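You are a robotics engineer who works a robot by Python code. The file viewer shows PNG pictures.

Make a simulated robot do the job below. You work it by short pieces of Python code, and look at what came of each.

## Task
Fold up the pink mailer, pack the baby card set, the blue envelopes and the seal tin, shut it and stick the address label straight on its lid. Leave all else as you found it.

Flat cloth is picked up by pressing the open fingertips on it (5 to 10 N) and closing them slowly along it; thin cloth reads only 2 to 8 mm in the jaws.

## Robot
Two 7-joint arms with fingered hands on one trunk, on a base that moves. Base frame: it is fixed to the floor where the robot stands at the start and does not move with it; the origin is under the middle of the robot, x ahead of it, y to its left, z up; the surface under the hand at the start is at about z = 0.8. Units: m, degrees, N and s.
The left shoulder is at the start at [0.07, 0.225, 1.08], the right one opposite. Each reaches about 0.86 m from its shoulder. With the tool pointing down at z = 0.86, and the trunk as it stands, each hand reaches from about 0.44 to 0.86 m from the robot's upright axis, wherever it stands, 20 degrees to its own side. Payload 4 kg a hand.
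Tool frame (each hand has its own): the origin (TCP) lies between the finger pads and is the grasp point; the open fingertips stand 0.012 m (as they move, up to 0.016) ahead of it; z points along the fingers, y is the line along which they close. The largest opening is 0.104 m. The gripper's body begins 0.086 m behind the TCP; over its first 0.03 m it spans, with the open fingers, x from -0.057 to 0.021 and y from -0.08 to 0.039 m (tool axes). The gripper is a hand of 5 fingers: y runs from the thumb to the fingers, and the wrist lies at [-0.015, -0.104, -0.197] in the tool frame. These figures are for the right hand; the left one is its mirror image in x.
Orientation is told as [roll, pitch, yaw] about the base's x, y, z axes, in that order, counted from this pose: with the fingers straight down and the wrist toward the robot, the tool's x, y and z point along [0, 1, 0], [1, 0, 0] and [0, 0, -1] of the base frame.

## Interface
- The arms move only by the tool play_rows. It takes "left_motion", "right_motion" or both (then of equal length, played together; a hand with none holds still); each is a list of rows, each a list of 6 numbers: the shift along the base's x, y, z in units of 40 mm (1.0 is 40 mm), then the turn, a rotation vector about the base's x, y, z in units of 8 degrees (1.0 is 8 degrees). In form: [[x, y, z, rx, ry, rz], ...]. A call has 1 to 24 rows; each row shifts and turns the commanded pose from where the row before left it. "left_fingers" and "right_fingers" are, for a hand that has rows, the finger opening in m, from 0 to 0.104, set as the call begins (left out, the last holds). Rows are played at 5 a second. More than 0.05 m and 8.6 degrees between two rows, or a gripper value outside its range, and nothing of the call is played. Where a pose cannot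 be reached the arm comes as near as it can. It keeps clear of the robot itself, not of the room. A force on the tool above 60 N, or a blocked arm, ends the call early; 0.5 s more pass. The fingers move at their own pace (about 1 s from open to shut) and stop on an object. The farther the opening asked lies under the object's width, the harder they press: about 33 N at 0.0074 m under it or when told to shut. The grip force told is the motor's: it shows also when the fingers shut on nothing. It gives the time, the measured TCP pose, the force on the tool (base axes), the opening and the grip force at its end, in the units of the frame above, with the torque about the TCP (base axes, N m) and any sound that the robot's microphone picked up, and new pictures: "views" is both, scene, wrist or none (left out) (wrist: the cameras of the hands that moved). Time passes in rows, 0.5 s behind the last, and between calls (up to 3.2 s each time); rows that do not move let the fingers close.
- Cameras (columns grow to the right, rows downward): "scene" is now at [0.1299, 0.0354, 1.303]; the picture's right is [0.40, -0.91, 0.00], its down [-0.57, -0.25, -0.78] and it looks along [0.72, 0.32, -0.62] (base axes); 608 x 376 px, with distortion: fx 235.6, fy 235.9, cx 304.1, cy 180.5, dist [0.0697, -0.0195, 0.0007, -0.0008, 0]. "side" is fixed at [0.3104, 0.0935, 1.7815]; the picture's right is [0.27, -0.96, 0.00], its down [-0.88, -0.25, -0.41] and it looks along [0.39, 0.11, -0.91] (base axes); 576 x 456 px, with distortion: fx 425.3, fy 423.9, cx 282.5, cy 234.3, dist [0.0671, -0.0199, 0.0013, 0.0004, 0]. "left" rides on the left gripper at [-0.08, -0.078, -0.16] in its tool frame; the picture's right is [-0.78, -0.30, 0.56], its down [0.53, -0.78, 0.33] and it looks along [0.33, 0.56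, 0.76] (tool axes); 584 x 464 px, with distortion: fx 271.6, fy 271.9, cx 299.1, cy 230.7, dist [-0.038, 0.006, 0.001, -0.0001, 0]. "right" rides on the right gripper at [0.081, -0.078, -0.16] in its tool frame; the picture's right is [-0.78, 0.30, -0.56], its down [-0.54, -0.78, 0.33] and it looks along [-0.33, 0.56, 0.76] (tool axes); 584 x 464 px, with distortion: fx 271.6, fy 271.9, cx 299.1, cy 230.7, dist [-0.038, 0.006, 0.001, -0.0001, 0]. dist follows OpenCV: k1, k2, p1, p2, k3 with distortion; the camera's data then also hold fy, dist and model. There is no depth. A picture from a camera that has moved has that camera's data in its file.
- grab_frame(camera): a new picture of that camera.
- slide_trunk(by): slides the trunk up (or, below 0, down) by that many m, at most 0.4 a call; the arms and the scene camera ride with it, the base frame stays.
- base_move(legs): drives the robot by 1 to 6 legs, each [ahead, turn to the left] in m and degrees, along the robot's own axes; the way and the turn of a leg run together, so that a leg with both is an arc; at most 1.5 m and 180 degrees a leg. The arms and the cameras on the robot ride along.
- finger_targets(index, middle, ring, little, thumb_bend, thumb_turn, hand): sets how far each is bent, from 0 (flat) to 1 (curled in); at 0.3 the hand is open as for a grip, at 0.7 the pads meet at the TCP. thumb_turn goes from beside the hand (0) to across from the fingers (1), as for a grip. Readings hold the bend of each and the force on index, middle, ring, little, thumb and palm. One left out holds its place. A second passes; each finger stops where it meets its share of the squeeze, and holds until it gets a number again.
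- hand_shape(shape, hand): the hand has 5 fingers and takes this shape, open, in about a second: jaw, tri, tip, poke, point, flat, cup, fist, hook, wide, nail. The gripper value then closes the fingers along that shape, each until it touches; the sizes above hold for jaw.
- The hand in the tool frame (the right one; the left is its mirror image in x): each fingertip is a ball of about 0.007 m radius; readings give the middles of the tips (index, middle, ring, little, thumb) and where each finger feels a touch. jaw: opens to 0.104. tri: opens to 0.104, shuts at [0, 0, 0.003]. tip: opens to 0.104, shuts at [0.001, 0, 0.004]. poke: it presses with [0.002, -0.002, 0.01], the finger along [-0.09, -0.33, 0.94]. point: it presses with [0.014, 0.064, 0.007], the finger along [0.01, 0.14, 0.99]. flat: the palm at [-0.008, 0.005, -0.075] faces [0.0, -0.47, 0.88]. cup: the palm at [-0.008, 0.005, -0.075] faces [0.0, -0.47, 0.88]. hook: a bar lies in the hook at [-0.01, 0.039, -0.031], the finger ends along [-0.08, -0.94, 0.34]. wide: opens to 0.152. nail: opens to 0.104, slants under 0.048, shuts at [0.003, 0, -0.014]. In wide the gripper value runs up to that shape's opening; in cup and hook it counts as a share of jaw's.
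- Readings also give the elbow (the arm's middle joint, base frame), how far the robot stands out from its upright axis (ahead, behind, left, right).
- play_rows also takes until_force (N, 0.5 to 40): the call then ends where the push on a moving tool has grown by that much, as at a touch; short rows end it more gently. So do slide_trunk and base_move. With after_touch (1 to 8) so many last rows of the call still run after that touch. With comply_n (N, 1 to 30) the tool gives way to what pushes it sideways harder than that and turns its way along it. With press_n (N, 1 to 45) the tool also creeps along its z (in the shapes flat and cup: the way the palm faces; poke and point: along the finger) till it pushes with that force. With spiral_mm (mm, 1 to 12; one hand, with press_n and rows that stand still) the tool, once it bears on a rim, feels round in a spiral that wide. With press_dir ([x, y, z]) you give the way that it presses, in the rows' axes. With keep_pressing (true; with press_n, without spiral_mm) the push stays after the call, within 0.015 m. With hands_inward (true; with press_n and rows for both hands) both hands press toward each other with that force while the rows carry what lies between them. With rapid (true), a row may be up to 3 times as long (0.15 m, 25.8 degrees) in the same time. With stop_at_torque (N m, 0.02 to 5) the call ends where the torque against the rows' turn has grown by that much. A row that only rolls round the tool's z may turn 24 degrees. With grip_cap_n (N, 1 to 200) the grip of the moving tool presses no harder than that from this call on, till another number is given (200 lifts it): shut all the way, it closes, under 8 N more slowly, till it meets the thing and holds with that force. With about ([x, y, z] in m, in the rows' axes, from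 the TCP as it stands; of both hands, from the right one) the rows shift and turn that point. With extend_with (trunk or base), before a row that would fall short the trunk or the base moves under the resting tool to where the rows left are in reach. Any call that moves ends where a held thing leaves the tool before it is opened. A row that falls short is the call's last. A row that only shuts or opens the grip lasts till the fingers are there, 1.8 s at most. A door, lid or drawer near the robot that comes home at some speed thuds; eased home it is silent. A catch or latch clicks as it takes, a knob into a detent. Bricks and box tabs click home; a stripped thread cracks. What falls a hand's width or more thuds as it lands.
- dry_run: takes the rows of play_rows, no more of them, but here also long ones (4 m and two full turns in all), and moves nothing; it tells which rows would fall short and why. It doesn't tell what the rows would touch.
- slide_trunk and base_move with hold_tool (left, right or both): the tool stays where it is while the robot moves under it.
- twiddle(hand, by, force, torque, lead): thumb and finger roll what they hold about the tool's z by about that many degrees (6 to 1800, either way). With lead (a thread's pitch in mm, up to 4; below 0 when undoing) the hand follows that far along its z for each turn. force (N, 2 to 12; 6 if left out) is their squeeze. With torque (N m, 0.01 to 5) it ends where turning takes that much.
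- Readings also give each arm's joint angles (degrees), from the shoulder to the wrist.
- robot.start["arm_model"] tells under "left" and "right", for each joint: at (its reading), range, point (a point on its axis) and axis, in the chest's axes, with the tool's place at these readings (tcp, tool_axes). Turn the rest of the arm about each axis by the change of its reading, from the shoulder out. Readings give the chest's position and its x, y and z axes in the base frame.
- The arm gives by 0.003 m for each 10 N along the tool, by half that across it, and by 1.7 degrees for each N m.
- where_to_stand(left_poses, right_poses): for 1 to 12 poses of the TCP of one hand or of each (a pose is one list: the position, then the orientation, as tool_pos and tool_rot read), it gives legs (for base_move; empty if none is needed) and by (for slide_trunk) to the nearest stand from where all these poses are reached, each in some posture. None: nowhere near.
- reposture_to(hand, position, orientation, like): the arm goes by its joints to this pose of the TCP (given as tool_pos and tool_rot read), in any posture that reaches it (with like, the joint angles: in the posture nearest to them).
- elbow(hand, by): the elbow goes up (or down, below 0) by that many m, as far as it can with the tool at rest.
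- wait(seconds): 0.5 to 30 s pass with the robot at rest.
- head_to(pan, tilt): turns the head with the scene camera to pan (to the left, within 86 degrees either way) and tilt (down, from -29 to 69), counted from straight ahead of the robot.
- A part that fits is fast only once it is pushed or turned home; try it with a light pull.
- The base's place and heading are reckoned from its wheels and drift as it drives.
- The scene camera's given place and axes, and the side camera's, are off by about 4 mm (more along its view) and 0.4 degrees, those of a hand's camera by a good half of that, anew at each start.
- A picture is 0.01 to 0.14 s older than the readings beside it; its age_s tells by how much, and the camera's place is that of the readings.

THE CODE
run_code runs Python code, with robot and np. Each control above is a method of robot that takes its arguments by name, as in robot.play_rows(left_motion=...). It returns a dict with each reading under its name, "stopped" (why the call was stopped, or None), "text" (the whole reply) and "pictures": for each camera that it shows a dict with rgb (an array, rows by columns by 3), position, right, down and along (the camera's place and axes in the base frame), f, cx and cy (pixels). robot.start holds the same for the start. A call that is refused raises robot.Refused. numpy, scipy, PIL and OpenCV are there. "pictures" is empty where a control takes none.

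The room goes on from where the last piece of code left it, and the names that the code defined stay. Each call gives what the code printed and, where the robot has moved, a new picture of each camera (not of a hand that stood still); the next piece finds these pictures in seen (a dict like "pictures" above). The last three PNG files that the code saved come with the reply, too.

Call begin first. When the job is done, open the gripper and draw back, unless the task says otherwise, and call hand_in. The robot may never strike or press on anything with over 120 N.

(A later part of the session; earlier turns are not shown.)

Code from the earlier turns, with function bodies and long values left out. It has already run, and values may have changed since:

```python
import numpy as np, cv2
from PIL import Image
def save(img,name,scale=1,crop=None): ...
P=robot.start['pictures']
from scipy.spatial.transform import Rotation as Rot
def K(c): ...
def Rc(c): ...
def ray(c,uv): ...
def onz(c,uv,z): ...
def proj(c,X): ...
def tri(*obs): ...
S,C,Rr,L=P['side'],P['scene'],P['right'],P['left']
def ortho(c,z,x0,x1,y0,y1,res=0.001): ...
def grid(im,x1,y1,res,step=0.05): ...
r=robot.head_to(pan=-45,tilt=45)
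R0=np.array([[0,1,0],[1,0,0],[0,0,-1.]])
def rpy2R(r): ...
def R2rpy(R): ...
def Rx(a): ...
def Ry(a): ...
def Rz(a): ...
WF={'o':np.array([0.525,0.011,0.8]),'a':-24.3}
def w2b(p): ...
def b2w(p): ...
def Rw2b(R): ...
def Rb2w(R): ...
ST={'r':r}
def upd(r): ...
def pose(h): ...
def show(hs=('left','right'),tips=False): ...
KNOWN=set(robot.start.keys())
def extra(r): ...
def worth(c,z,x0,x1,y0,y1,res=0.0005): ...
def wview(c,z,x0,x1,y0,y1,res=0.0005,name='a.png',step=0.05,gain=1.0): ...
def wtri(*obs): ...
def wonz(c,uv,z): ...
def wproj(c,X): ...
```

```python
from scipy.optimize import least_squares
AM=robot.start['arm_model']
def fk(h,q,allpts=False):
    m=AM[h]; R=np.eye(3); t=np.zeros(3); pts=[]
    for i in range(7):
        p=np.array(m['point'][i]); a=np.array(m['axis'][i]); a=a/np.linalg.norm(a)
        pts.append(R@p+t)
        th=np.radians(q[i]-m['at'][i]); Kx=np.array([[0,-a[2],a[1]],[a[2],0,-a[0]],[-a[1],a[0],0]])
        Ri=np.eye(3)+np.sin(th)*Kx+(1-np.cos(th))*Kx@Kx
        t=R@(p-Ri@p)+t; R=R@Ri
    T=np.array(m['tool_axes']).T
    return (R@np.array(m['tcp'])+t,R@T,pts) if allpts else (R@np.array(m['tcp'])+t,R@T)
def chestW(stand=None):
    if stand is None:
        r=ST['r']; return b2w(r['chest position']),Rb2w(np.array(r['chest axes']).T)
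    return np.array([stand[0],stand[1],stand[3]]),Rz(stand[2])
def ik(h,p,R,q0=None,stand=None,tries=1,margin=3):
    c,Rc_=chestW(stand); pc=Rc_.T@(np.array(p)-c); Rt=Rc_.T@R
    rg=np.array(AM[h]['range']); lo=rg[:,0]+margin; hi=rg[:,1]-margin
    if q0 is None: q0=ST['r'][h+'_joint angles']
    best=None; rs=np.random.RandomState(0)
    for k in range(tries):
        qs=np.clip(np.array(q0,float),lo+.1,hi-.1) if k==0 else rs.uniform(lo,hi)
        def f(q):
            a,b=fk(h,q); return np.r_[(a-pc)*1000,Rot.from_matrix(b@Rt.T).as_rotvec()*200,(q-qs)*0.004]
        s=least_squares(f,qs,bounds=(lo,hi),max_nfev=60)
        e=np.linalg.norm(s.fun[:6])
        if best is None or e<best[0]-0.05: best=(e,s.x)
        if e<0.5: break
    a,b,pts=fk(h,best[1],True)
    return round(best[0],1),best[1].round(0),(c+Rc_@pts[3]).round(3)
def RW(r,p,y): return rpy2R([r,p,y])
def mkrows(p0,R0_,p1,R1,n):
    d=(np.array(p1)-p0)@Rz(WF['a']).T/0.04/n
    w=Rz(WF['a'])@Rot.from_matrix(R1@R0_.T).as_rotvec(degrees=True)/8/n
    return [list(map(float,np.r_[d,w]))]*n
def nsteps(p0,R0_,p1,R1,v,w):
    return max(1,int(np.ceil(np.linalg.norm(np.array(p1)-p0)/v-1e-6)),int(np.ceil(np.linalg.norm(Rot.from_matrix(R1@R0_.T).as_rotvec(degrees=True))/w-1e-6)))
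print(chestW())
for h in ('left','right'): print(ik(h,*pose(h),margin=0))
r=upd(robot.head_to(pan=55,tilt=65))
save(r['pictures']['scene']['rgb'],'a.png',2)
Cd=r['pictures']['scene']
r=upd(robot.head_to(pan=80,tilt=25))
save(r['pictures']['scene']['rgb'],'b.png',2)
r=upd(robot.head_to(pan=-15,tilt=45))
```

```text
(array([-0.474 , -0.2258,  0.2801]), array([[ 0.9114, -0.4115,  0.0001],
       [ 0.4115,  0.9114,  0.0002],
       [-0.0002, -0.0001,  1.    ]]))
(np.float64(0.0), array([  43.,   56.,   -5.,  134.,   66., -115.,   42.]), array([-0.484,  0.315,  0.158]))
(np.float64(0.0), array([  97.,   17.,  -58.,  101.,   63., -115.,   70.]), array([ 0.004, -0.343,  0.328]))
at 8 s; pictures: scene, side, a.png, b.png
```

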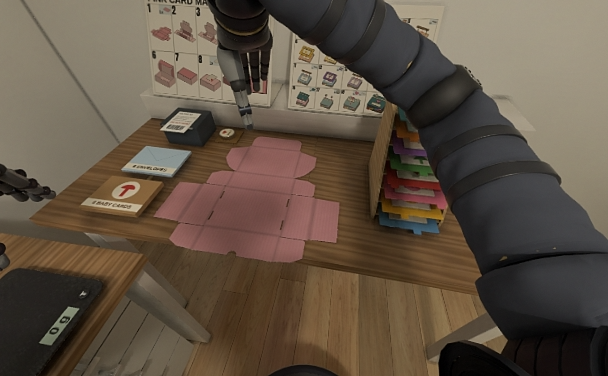

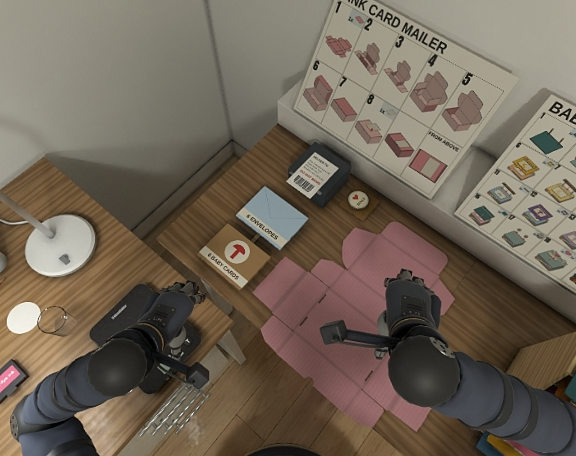

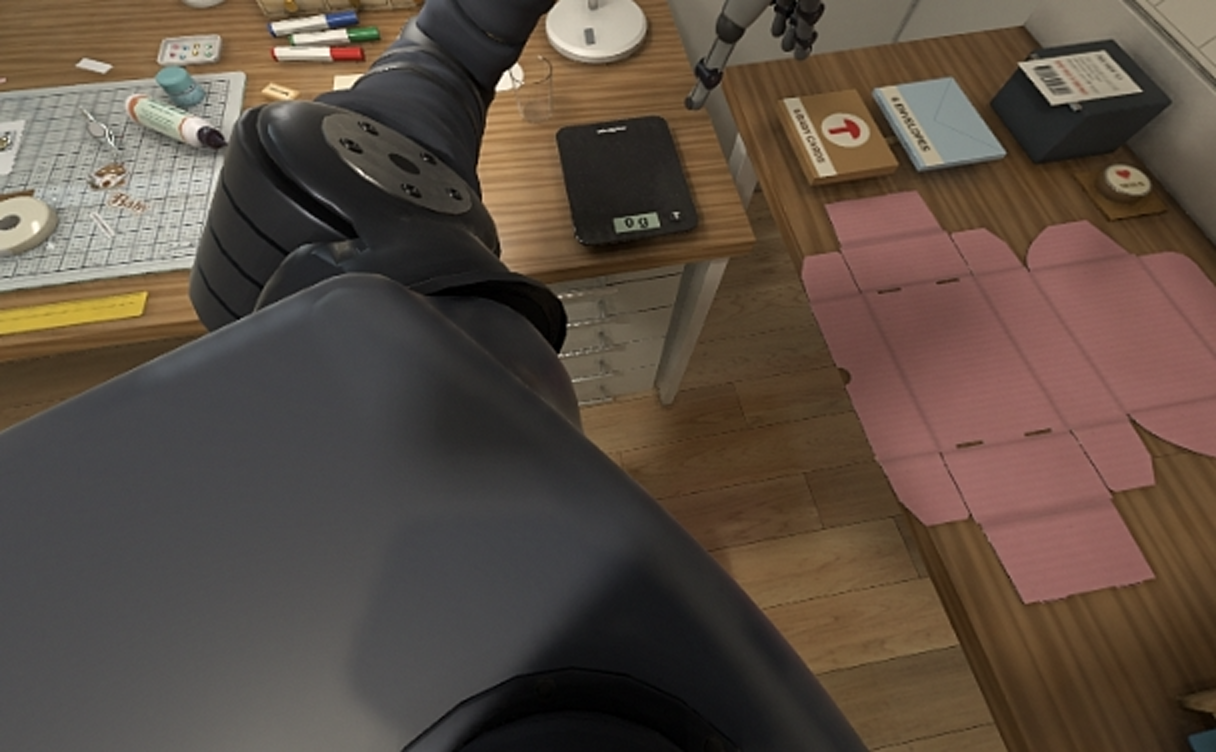

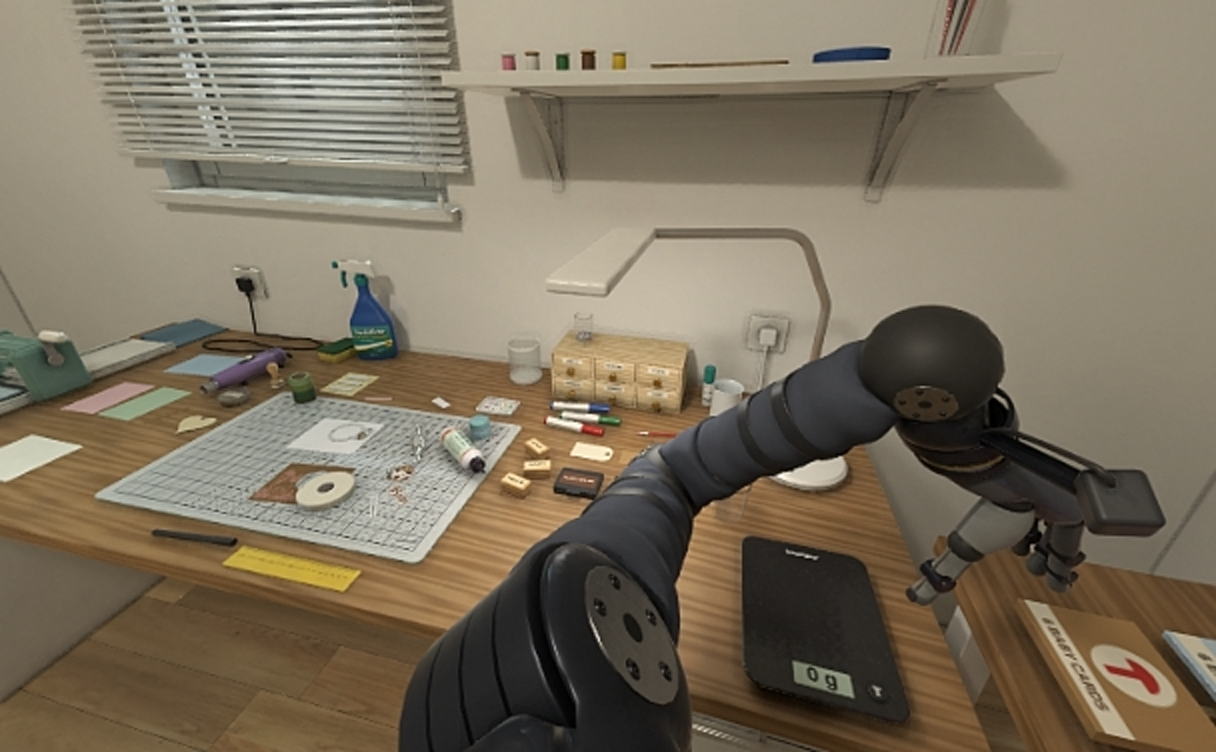

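```python
Cl=seen['scene']
r=upd(robot.slide_trunk(by=0.17)); show()
r=upd(robot.head_to(pan=80,tilt=35)); Cl2=r['pictures']['scene']
save(Cl2['rgb'],'a.png',1.5)
r=upd(robot.head_to(pan=-86,tilt=50))
save(r['pictures']['scene']['rgb'],'b.png',1.5)
print(r['pictures']['scene']['position'])
```

```text
left p [-0.2157  0.2269  0.3617] rpy [ 0.1  0.1 24.3] F [-0.3  0.1  0.4] w 0.1035 g 0.0 jaw ff [0.0, 0.0, 0.1, 0.0, 0.0, 0.1] q [44.0, 55.8, -5.2, 133.9, 66.0, -114.9, 42.3]
right p [ 0.001  -0.0406  0.4645] rpy [ 0.   0.  24.3] F [ 0.3  0.8 -0.5] w 0.1034 g 0.0 jaw ff [0.0, 0.0, 0.0, 0.1, 0.0, 0.0] q [96.8, 16.7, -57.9, 101.3, 63.3, -115.1, 70.2]
[ 0.0557 -0.0774  1.4537]
at 15 s; pictures: scene, right, left, side, a.png, b.png
```

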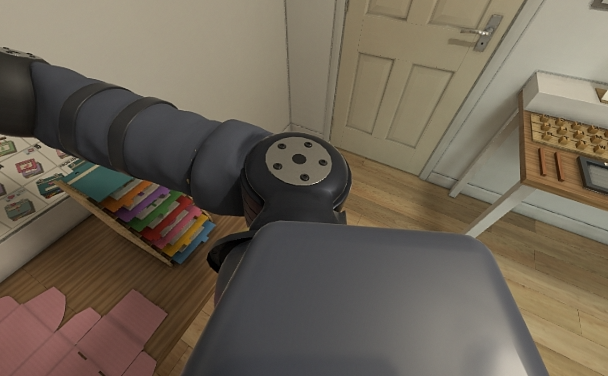

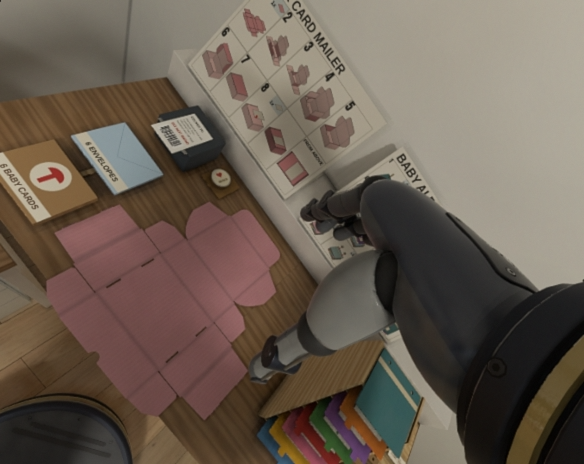

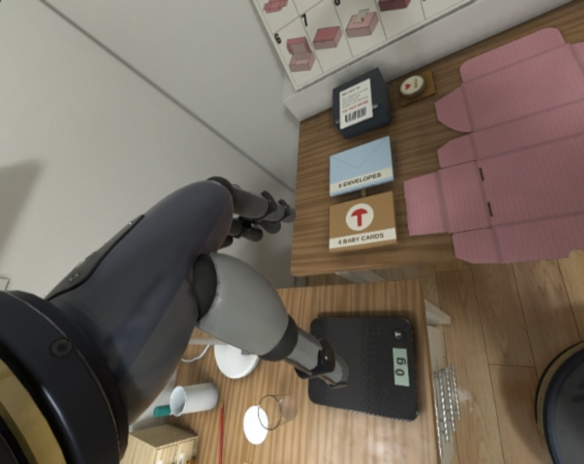

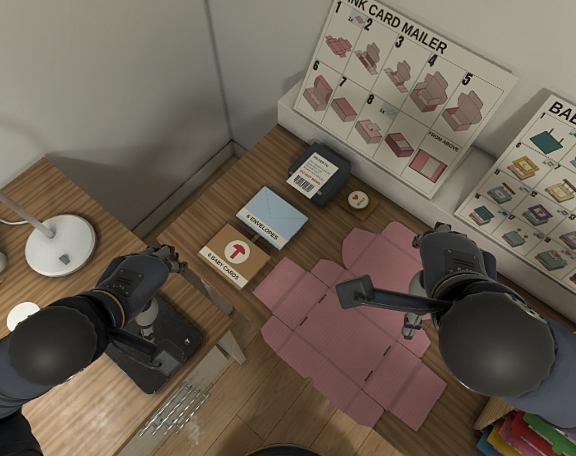

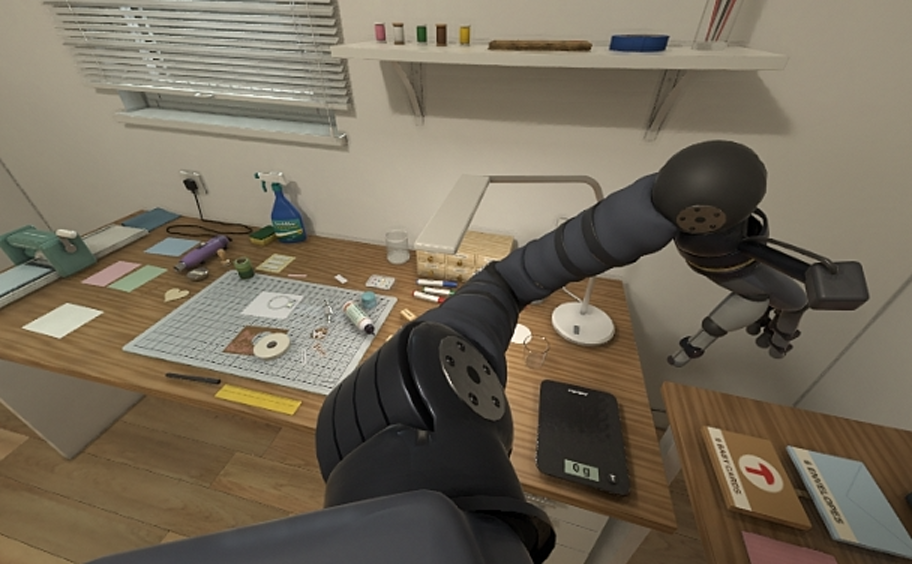

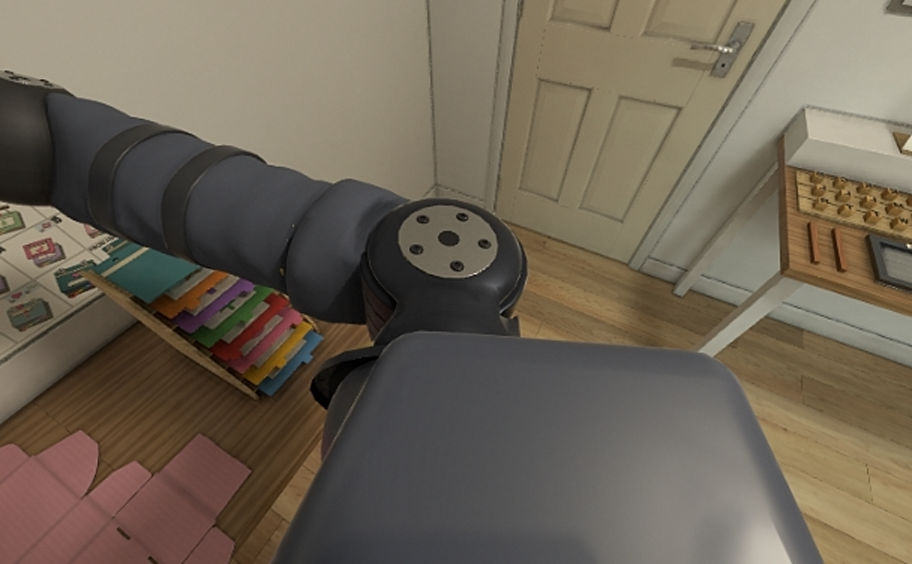

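```python
c2=dict(Cl2); Rm=Rot.from_rotvec(np.array(Cl2['right'])*np.radians(10)).as_matrix()
c2['down']=Rm@Cl2['down'];c2['along']=Rm@Cl2['along'];c2['position']=Cl2['position']-np.array([0,0,0.155])
print('lamp',wtri((Cl2,(416/1.5,245/1.5)),(c2,(547/2,283/2))),wtri((Cl2,(455/1.5,249/1.5)),(c2,(606/2,285/2))))
print('glass',wonz(Cl2,(535/1.5,365/1.5),0))
cr=seen['scene']
print('far table',wonz(cr,(782/1.5,272/1.5),0),wonz(cr,(910/1.5,312/1.5),0))
print('rack foot',wonz(cr,(258/1.5,398/1.5),0),wonz(Rr,(610/2,868/2),0))
print('rack top',wtri((cr,(79/1.5,272/1.5)),(seen['right'],(387,349))))
print('left table edge',wonz(Cl2,(680/1.5,533/1.5),0),wonz(Cl2,(0,358/1.5),0))
print('base rim',wonz(seen['right'],(90,395),-0.55),wonz(seen['left'],(537,395),-0.55))
print('handle',wtri((seen['left'],(449,368)),(S,(207,389))))
```

```text
lamp (array([-0.6342,  0.3383,  0.3839]), [0.0002, 0.0002]) (array([-0.5695,  0.3379,  0.3865]), [0.0002, 0.0002])
glass [-0.4087  0.4812  0.    ]
far table [-0.7965 -1.1114  0.    ] [-1.0193 -1.1088  0.    ]
rack foot [ 0.0424 -0.3202  0.    ] [ 0.0263 -0.3195  0.    ]
rack top (array([ 0.2105, -0.3141,  0.2637]), [0.003, 0.003])
left table edge [-0.1665  0.2035  0.    ] [-1.6425  0.2036  0.    ]
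base rim [-0.2093 -0.0954 -0.55  ] [-0.3737  0.0372 -0.55  ]
handle (array([-0.3034,  0.2305, -0.3898]), [0.0081, 0.0081])
at 15 s; pictures: none, as the robot has not moved
```

```python
def build(h,wps,v=0.03,w=7.5):
    p,R=pose(h); rows=[]
    for wp in wps:
        p1=np.array(wp[0],float) if wp[0] is not None else p
        R1=R if (len(wp)<2 or wp[1] is None) else (np.array(wp[1]) if np.ndim(wp[1])==2 else RW(*wp[1]))
        n=wp[2] if len(wp)>2 else nsteps(p,R,p1,R1,v,w)
        rows+=mkrows(p,R,p1,R1,n); p,R=p1,R1
    return rows
def play(L=None,Rr_=None,lf=None,rf=None,**kw):
    n=max(len(L or []),len(Rr_ or [])); Z=[[0.]*6]
    if L is not None: L=L+Z*(n-len(L))
    if Rr_ is not None: Rr_=Rr_+Z*(n-len(Rr_))
    for i in range(0,n,24):
        a=dict(kw)
        if L is not None:
            a['left_motion']=L[i:i+24]
            if lf is not None and i==0: a['left_fingers']=lf
        if Rr_ is not None:
            a['right_motion']=Rr_[i:i+24]
            if rf is not None and i==0: a['right_fingers']=rf
        r=upd(robot.play_rows(**a))
        if r['stopped']: break
    return r
def path(h,wps,v=0.03,w=7.5,f=None,**kw):
    rows=build(h,wps,v,w)
    return play(L=rows,lf=f,**kw) if h=='left' else play(Rr_=rows,rf=f,**kw)
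def go(h,p=None,R=None,v=0.03,w=7.5,f=None,**kw): return path(h,[(p,R)],v,w,f,**kw)
def rel(h,d,v=0.02,**kw): return go(h,pose(h)[0]+np.array(d,float),None,v,**kw)
def dry(h,wps,v=0.03,w=7.5):
    p,R=pose(h); rows=[]
    for wp in wps:
        p1=np.array(wp[0],float) if wp[0] is not None else p
        R1=R if (len(wp)<2 or wp[1] is None) else (np.array(wp[1]) if np.ndim(wp[1])==2 else RW(*wp[1]))
        rows+=mkrows(p,R,p1,R1,max(1,min(24//len(wps),nsteps(p,R,p1,R1,v,w)))); p,R=p1,R1
    t=robot.dry_run(**{h+'_motion':rows})['text']; print(t); return t
def info():
    r=ST['r']; c,Rc_=chestW(); print('chest',c,'head',round(np.degrees(np.arctan2(Rc_[1,0],Rc_[0,0])),1),'elbows',b2w(r['left_elbow']).round(3),b2w(r['right_elbow']).round(3))
r=upd(robot.head_to(pan=0,tilt=50))
r=upd(robot.base_move(legs=[[0,-24.3]])); show(); info()
c,_=chestW()
go('left',c+[0.52,0.17,-0.13],[0,-20,-10]); 
go('right',c+[0.50,-0.17,-0.10],[0,-20,10]); show(); info()
```

```text
left p [-0.0451  0.0694  0.3623] rpy [ 0.   0.  -1.1] F [ 0.5 -0.2 -0.7] w 0.1035 g 0.0 jaw ff [0.0, 0.0, 0.0, 0.1, 0.0, 0.0] q [44.2, 55.8, -5.3, 134.0, 66.1, -115.0, 42.4]
right p [ 0.0332 -0.2623  0.4661] rpy [ 0.   0.1 -1.1] F [-1.  -0.5 -1.1] w 0.1034 g 0.1 jaw ff [0.0, 0.1, 0.0, 0.1, 0.1, 0.0] q [96.9, 16.6, -57.8, 101.1, 63.4, -115.2, 70.1]
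chest [-0.4733 -0.2258  0.4473] head -1.1 elbows [-0.252  0.265  0.329] [-0.093 -0.534  0.499]
left p [ 0.0447 -0.055   0.3176] rpy [  0.  -20.   -9.9] F [ 0.8  0.2 -0.3] w 0.1035 g 0.0 jaw ff [0.0, 0.1, 0.0, 0.0, 0.0, 0.1] q [45.6, 46.5, -33.4, 134.5, 33.9, -88.7, 46.6]
right p [ 0.0246 -0.3969  0.3477] rpy [  0.1 -20.1   9.9] F [-0.4 -0.8  0.3] w 0.1036 g 0.1 jaw ff [0.0, 0.0, 0.1, 0.0, 0.0, 0.1] q [80.6, 59.0, -68.2, 136.4, 44.7, -77.9, 65.8]
  >> right joints allow a turn about the tool's z of: [100.0, -230.0]
chest [-0.4739 -0.226   0.4481] head -1.1 elbows [-0.217  0.229  0.297] [-0.227 -0.73   0.425]
at 23 s; pictures: scene, right, left, side
```

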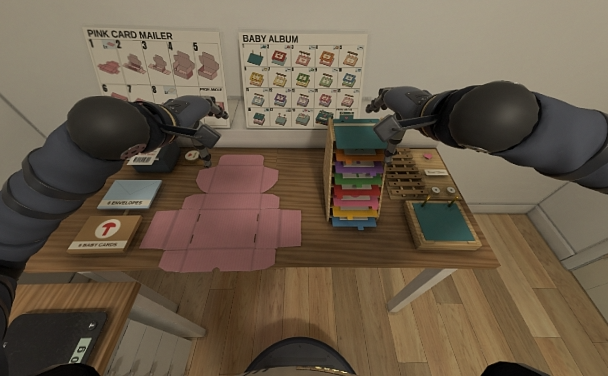

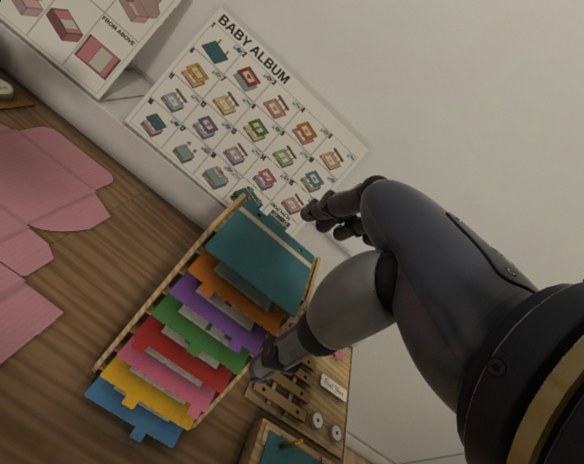

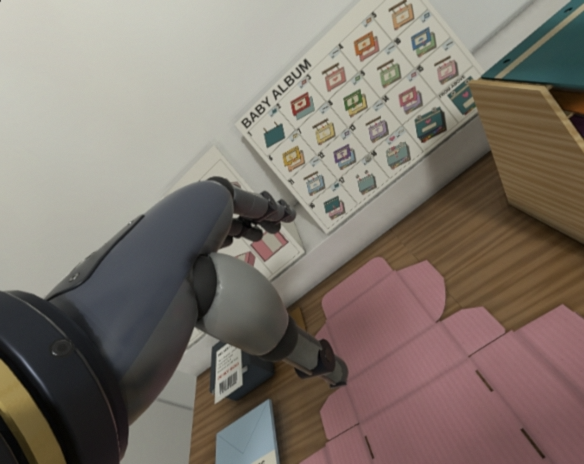

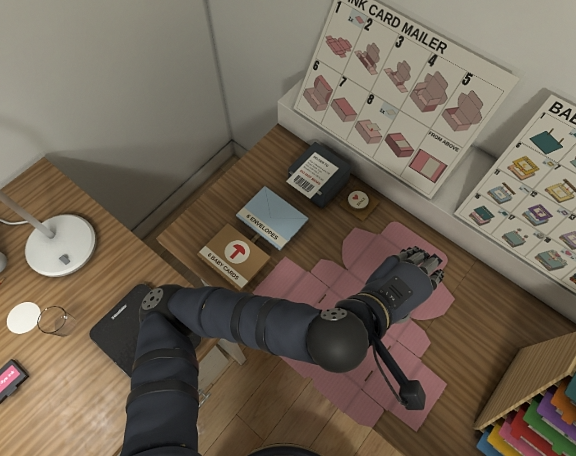

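```python
r=upd(robot.base_move(legs=[[0,-29],[-0.245,0]])); show(); info()
if not r['stopped']:
    r=upd(robot.base_move(legs=[[0,30],[0.12,0]])); show(); info()
```

```text
left p [-0.1435 -0.2112  0.3177] rpy [  0.2 -19.9 -39.4] F [ 0.3 -0.1 -0.5] w 0.1035 g 0.1 jaw ff [0.0, 0.1, 0.1, 0.0, 0.0, 0.0] q [45.5, 46.6, -33.3, 134.5, 33.9, -88.7, 46.6]
right p [-0.3285 -0.4994  0.3468] rpy [  0.  -20.1 -19.5] F [ 0.6 -0.4 -0.4] w 0.1036 g 0.0 jaw ff [0.0, 0.0, 0.0, 0.0, 0.0, 0.0] q [80.6, 58.9, -68.2, 136.3, 44.7, -78.0, 65.8]
chest [-0.6778 -0.1063  0.4481] head -30.4 elbows [-0.235  0.162  0.295] [-0.711 -0.661  0.427]
left p [-0.0471  0.0722  0.318 ] rpy [  0.1 -19.9  -9.3] F [-1.2  0.   0. ] w 0.1035 g 0.1 jaw ff [0.0, 0.0, 0.1, 0.0, 0.0, 0.0] q [45.4, 46.7, -33.3, 134.5, 34.0, -88.6, 46.6]
right p [-0.063  -0.2702  0.3473] rpy [  0.  -20.2  10.7] F [0.1 0.3 0.2] w 0.1036 g 0.2 jaw ff [0.1, 0.0, 0.1, 0.0, 0.1, 0.0] q [80.5, 58.8, -68.2, 136.3, 44.6, -78.1, 65.9]
chest [-0.563  -0.1063  0.4473] head -0.3 elbows [-0.314  0.352  0.294] [-0.312 -0.604  0.427]
at 29 s; pictures: scene, right, left, side
```

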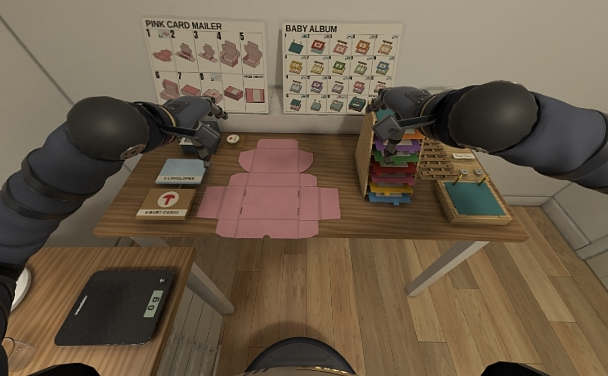

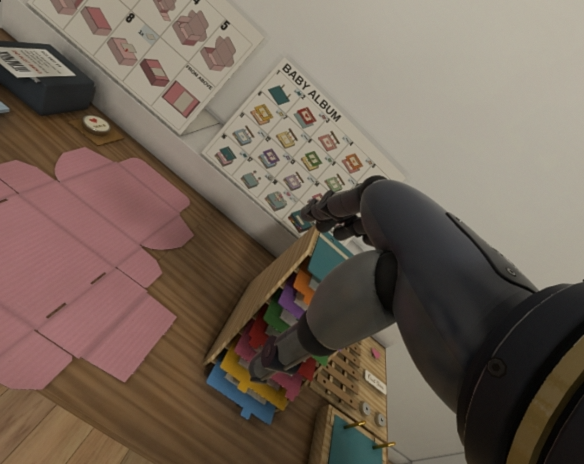

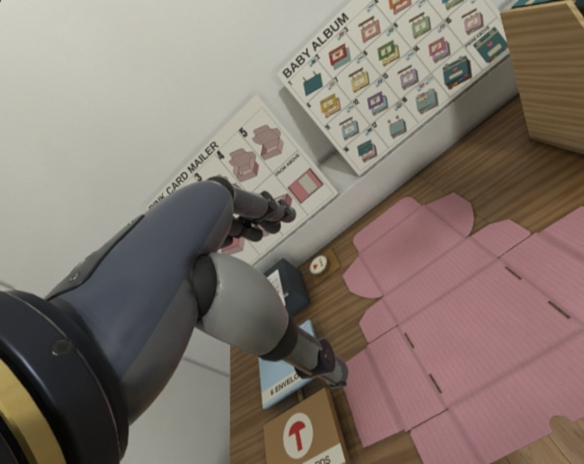

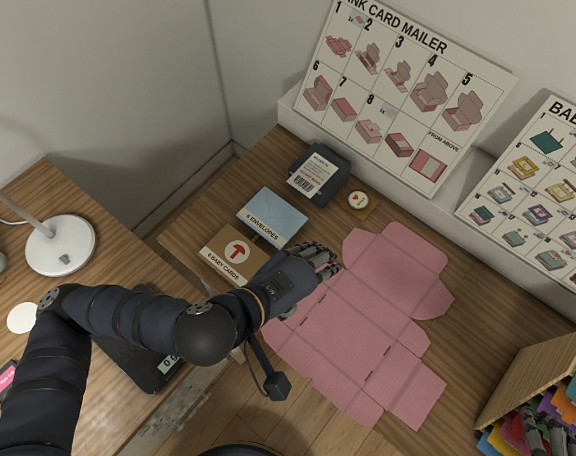

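```python
CAM={'right':(np.array([0.081,-0.078,-0.16]),np.array([-0.33,0.56,0.76])),'left':(np.array([-0.08,-0.078,-0.16]),np.array([0.33,0.56,0.76]))}
def campose(h,cpos,rpy):
    R=RW(*rpy); return np.array(cpos)-R@CAM[h][0],R
def rectify(c,pos_dir,up=(0,0,1),fov=60,size=(1000,800),name=None,gain=1.0):
    o=b2w(c['position']); a=np.array(pos_dir,float)-o; a/=np.linalg.norm(a)
    rt=np.cross(a,np.array(up,float)); rt/=np.linalg.norm(rt); dn=np.cross(a,rt)
    W_,H_=size; f=W_/2/np.tan(np.radians(fov/2))
    U,V=np.meshgrid((np.arange(W_)-W_/2)/f,(np.arange(H_)-H_/2)/f)
    pts=o+a+U[...,None]*rt+V[...,None]*dn
    uv=wproj(c,pts.reshape(-1,3)).astype(np.float32).reshape(H_,W_,2)
    im=cv2.remap(c['rgb'],uv[...,0],uv[...,1],cv2.INTER_CUBIC); im=np.clip(im*gain,0,255).astype(np.uint8)
    if name: Image.fromarray(im).save(name)
    vc={'position':np.array(c['position']),'right':Rw2b(rt),'down':Rw2b(dn),'along':Rw2b(a),'f':f,'fy':f,'cx':W_/2,'cy':H_/2,'dist':np.zeros(5),'rgb':im}
    return vc
def grab(n):
    r=robot.grab_frame(camera=n); return r['pictures'][n]
Cs=seen['scene']
p,R=campose('left',[0.10,0.17,0.28],[0,-42,5]); print(p,R@CAM['left'][1],ik('left',p,R))
go('left',p,R); show(['left'])
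c=grab('left'); rectify(c,[0.47,0.25,0.25],fov=70,size=(1200,1000),name='a.png',gain=1.2)
wview(Cs,0.002,-0.2,0.4,-0.35,0.42,0.001,'b.png',gain=1.3);
```

```text
[0.2574 0.2641 0.2133] [ 0.8924  0.4093 -0.1901] (np.float64(0.0), array([ 50.,  32., -34.,  58.,   9., -20.,  37.]), array([-0.262,  0.284,  0.277]))
left p [0.2588 0.2627 0.2127] rpy [  0.1 -42.1   5. ] F [ 0.2  1.4 -0.2] w 0.1035 g 0.1 jaw ff [0.0, 0.0, 0.0, 0.0, 0.1, 0.1] q [49.4, 31.3, -31.8, 57.7, 9.3, -20.0, 35.0]
  >> left joints allow a turn about the tool's z of: [10.0, -100.0]
at 33 s; pictures: scene, left, side, a.png, b.png
```

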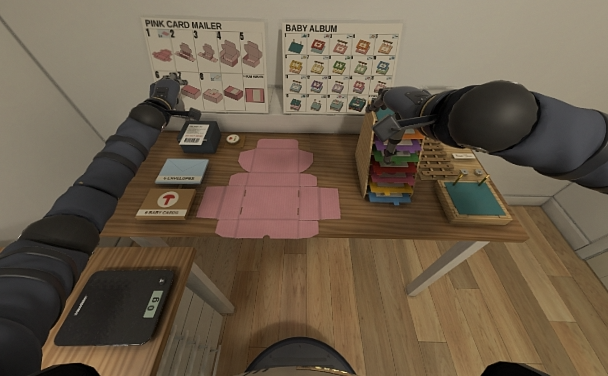

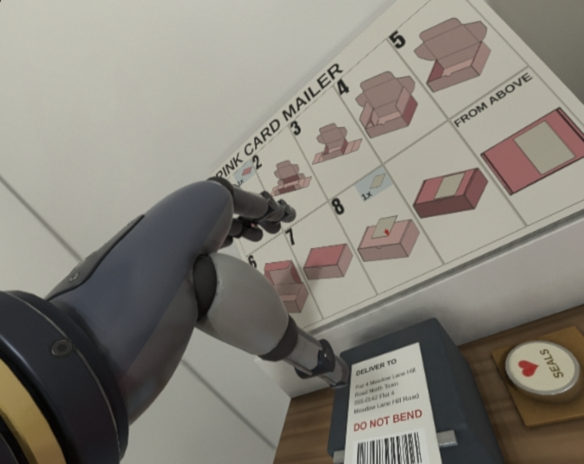

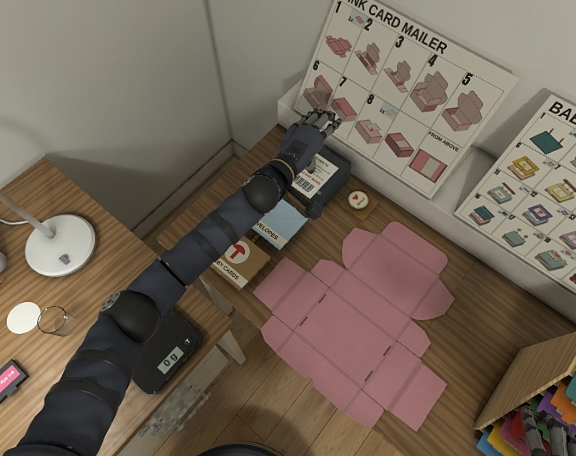

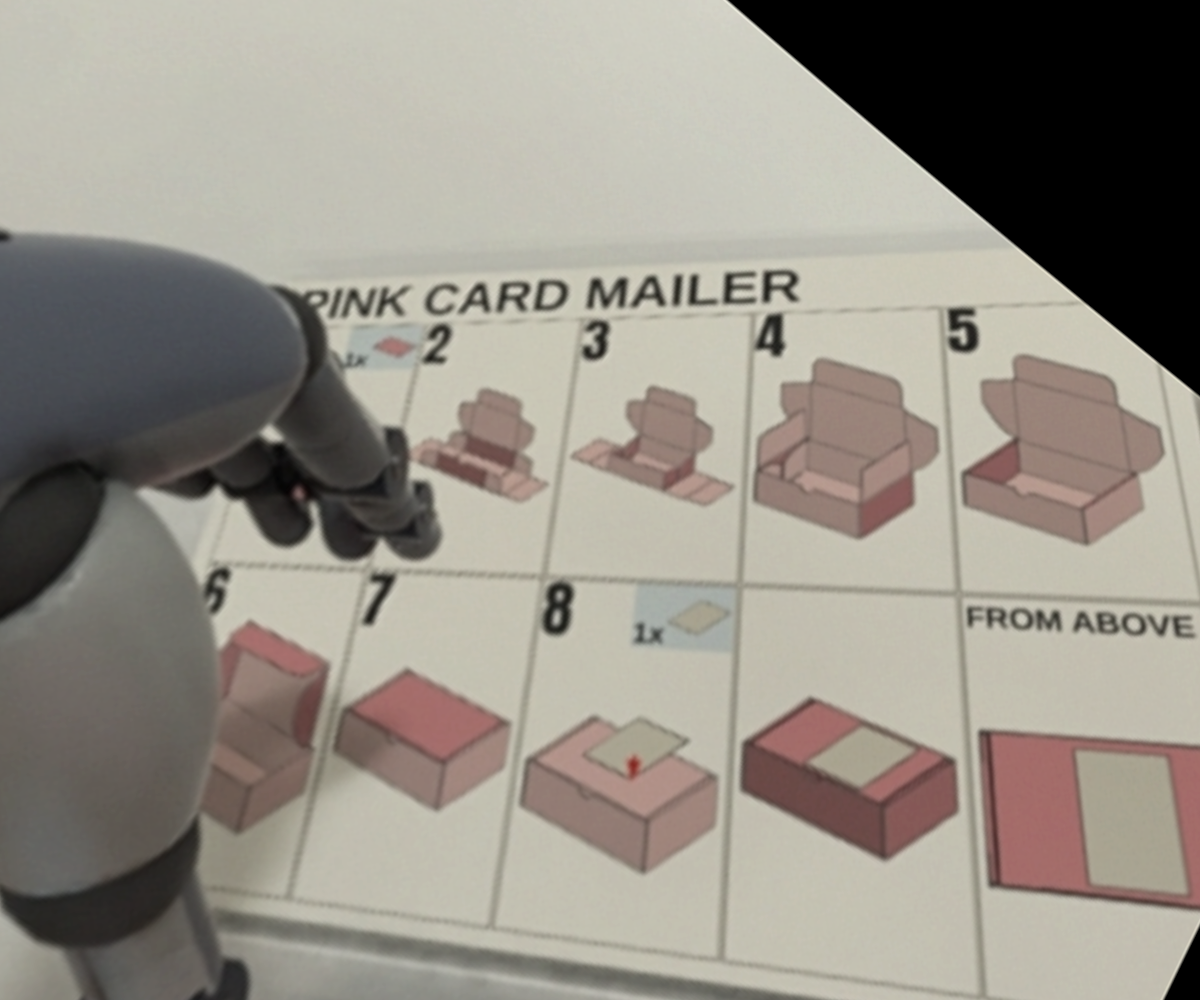

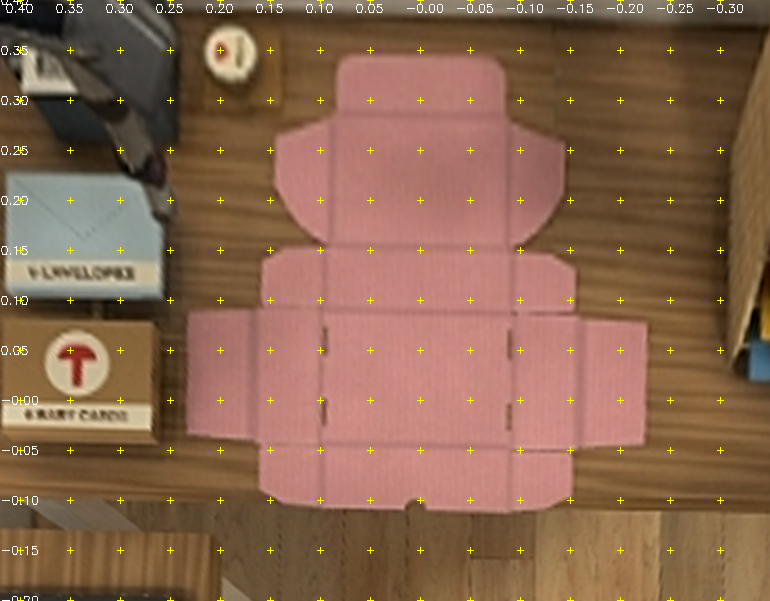

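```python
CAL=[]
def cap(n):
    c=grab(n); c['name']=n; CAL.append(c); return c
cap('left')
p,R=campose('left',[0.0,0.20,0.30],[0,-10,-20]); print(p,ik('left',p,R))
go('left',p,R); c=cap('left'); Lb=c
p,R=campose('left',[-0.13,0.10,0.30],[0,0,-25]); print(p,ik('left',p,R))
go('left',p,R); c=cap('left'); save(c['rgb'],'b.png',1.5)
p,R=campose('left',[-0.26,0.16,0.10],[0,-42,-35]); print(p,ik('left',p,R))
go('left',p+[0,0,0.04],R); show(['left']); info()
c=cap('left'); rectify(c,[0.05,0.0,0.0],fov=75,size=(1200,600),name='a.png',gain=1.2);
```

```text
[0.1257 0.2394 0.156 ] (np.float64(0.0), array([ 47.,  45., -36.,  73.,  64., -52., -11.]), array([-0.304,  0.344,  0.297]))
[-0.0255  0.1395  0.14  ] (np.float64(0.0), array([ 52.,  62., -62., 110.,  58., -55.,  24.]), array([-0.35 ,  0.399,  0.348]))
[-0.0789  0.1309  0.0333] (np.float64(0.0), array([  8.,  63., -53.,  99.,  55.,  22.,  -4.]), array([-0.454,  0.404,  0.288]))
left p [-0.0795  0.1311  0.075 ] rpy [  0.1 -42.2 -35. ] F [0.4 0.4 0. ] w 0.1035 g 0.1 jaw ff [0.0, 0.0, 0.0, 0.1, 0.0, 0.0] q [-11.6, 55.0, -20.7, 107.2, -8.4, 9.3, 51.6]
  >> left joints allow a turn about the tool's z of: [240.0, -110.0]
chest [-0.5626 -0.1051  0.4482] head -0.3 elbows [-0.513  0.386  0.254] [-0.311 -0.604  0.424]
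at 38 s; pictures: scene, left, side, b.png, a.png
```

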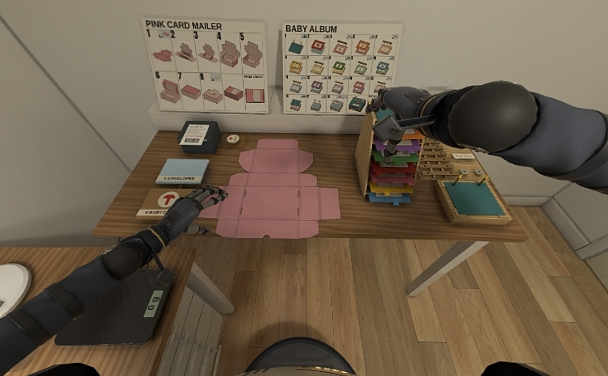

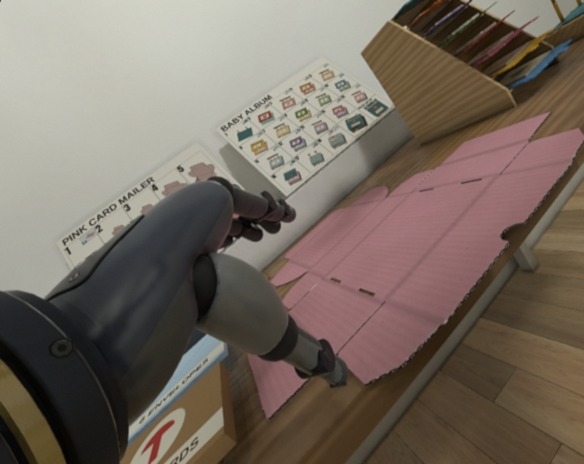

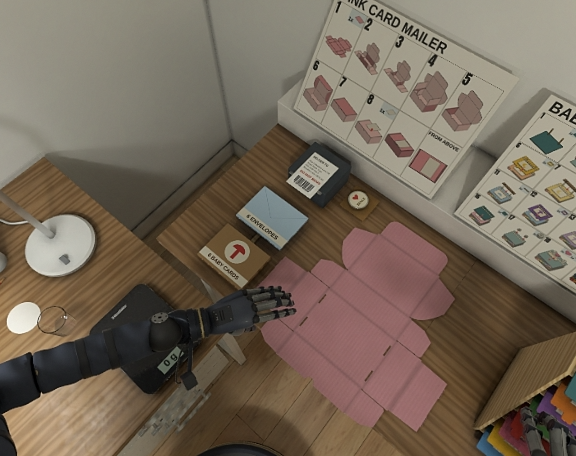

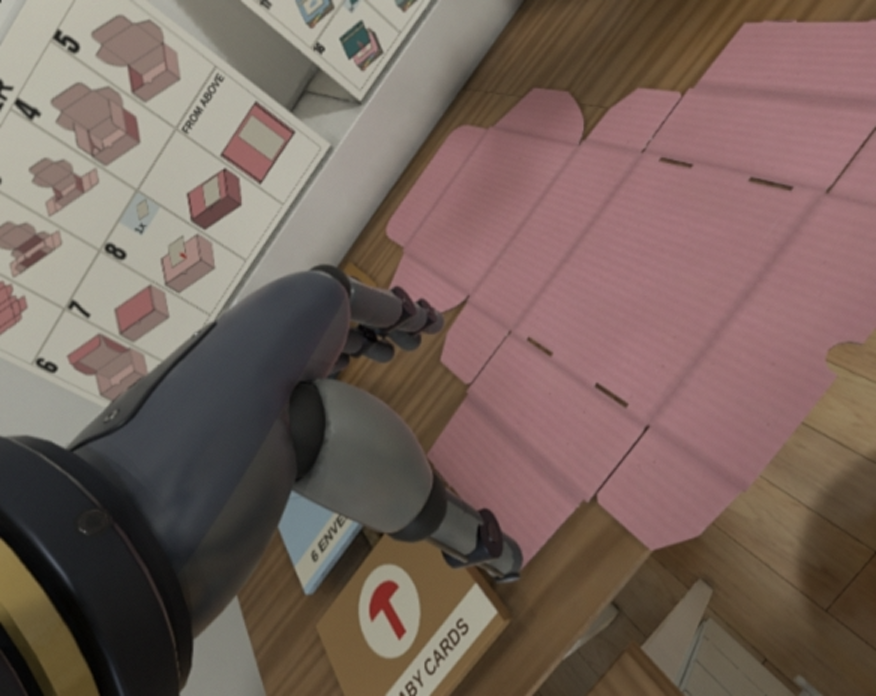

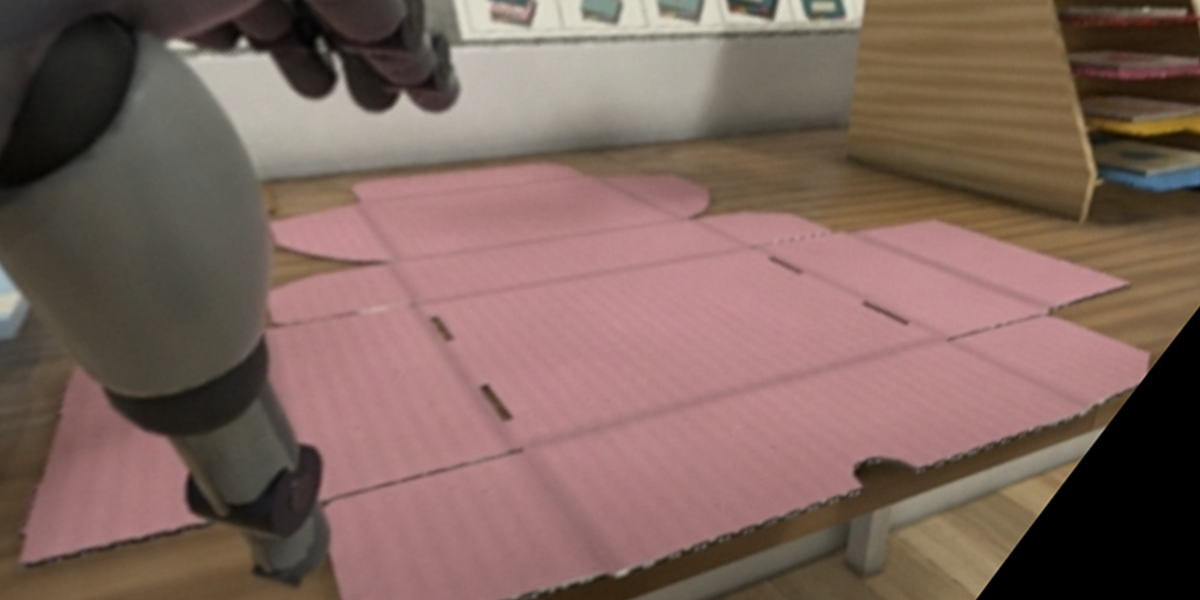

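```python
LAMP=[np.array([-0.57,0.338,0.385]),np.array([-0.635,0.338,0.385]),np.array([-0.57,0.42,0.385]),np.array([-0.57,0.50,0.385])]
def segd(a,b,p):
    t=np.clip((p-a)@(b-a)/((b-a)@(b-a)),0,1); return np.linalg.norm(a+t*(b-a)-p)
def lampclear():
    c,Rc_=chestW(); sh=c+Rc_@np.array([0.07,0.225,0]); e=b2w(ST['r']['left_elbow'])
    return round(min(segd(sh,e,p) for p in LAMP),3)
_info=info
def info(): _info(); print('lamp clearance',lampclear())
info()
go('left',[0.02,0.26,0.22],[0,-25,-25]); info()
for cp,rp in (([-0.12,-0.10,0.30],[0,0,25]),([0.03,-0.10,0.28],[0,-5,15]),([-0.2,-0.12,0.16],[0,-25,30])):
    p,R=campose('right',cp,rp); print(p,ik('right',p,R))
    go('right',p,R); show(['right']); cap('right')
go('right',[-0.05,-0.24,0.26],[0,-20,10])
cap('side');cap('scene')
ims=[np.clip(worth(c,0.002,-0.15,0.36,-0.26,0.26,0.0013)*1.2,0,255).astype(np.uint8) for c in CAL[1:]]
print([c['name'] for c in CAL],[i.shape for i in ims])
Image.fromarray(np.vstack([np.hstack(ims[:4]),np.hstack(ims[4:8])])).save('a.png')
```

```text
chest [-0.5626 -0.1051  0.4482] head -0.3 elbows [-0.513  0.386  0.254] [-0.311 -0.604  0.424]
lamp clearance 0.101
chest [-0.5617 -0.1066  0.4466] head -0.3 elbows [-0.404  0.436  0.484] [-0.308 -0.605  0.423]
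lamp clearance 0.158
[-0.0151 -0.1404  0.14  ] (np.float64(0.0), array([ 68.,  31., -83., 104.,  43., -66.,  53.]), array([-0.22 , -0.486,  0.341]))
right p [-0.0147 -0.1385  0.1393] rpy [ 0.1  0.  24.8] F [-0.1 -0.6  0.3] w 0.1036 g 0.1 jaw ff [0.0, 0.0, 0.0, 0.0, 0.0, 0.1] q [68.1, 30.8, -82.8, 103.7, 42.2, -65.8, 52.8]
  >> right joints allow a turn about the tool's z of: [140.0, -190.0]
[ 0.1395 -0.1545  0.1274] (np.float64(0.0), array([ 70.,  18., -81.,  68.,  44., -52.,  44.]), array([-0.192, -0.419,  0.344]))
right p [ 0.1375 -0.1547  0.1287] rpy [-0.2 -4.9 15.3] F [-0.2 -0.1  1. ] w 0.1036 g 0.1 jaw ff [0.0, 0.0, 0.1, 0.0, 0.0, 0.0] q [70.9, 19.1, -81.3, 69.3, 44.1, -52.7, 44.6]
  >> right joints allow a turn about the tool's z of: [80.0, -70.0]
[-0.0397 -0.121   0.048 ] (np.float64(0.0), array([ 37.,  34., -74., 106.,  -8., -42.,  63.]), array([-0.321, -0.501,  0.221]))
right p [-0.0389 -0.1204  0.0465] rpy [  0.2 -25.2  29.7] F [-0.7 -0.3 -0.6] w 0.1036 g 0.0 jaw ff [0.0, 0.1, 0.0, 0.0, 0.1, 0.0] q [41.8, 34.8, -81.1, 105.0, -10.5, -42.6, 70.9]
  >> right joints allow a turn about the tool's z of: [110.0, -320.0]
['left', 'left', 'left', 'left', 'right', 'right', 'right', 'side', 'scene'] [(393, 401, 3), (393, 401, 3), (393, 401, 3), (393, 401, 3), (393, 401, 3), (393, 401, 3), (393, 401, 3), (393, 401, 3)]
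at 49 s; pictures: scene, right, left, side, a.png
```

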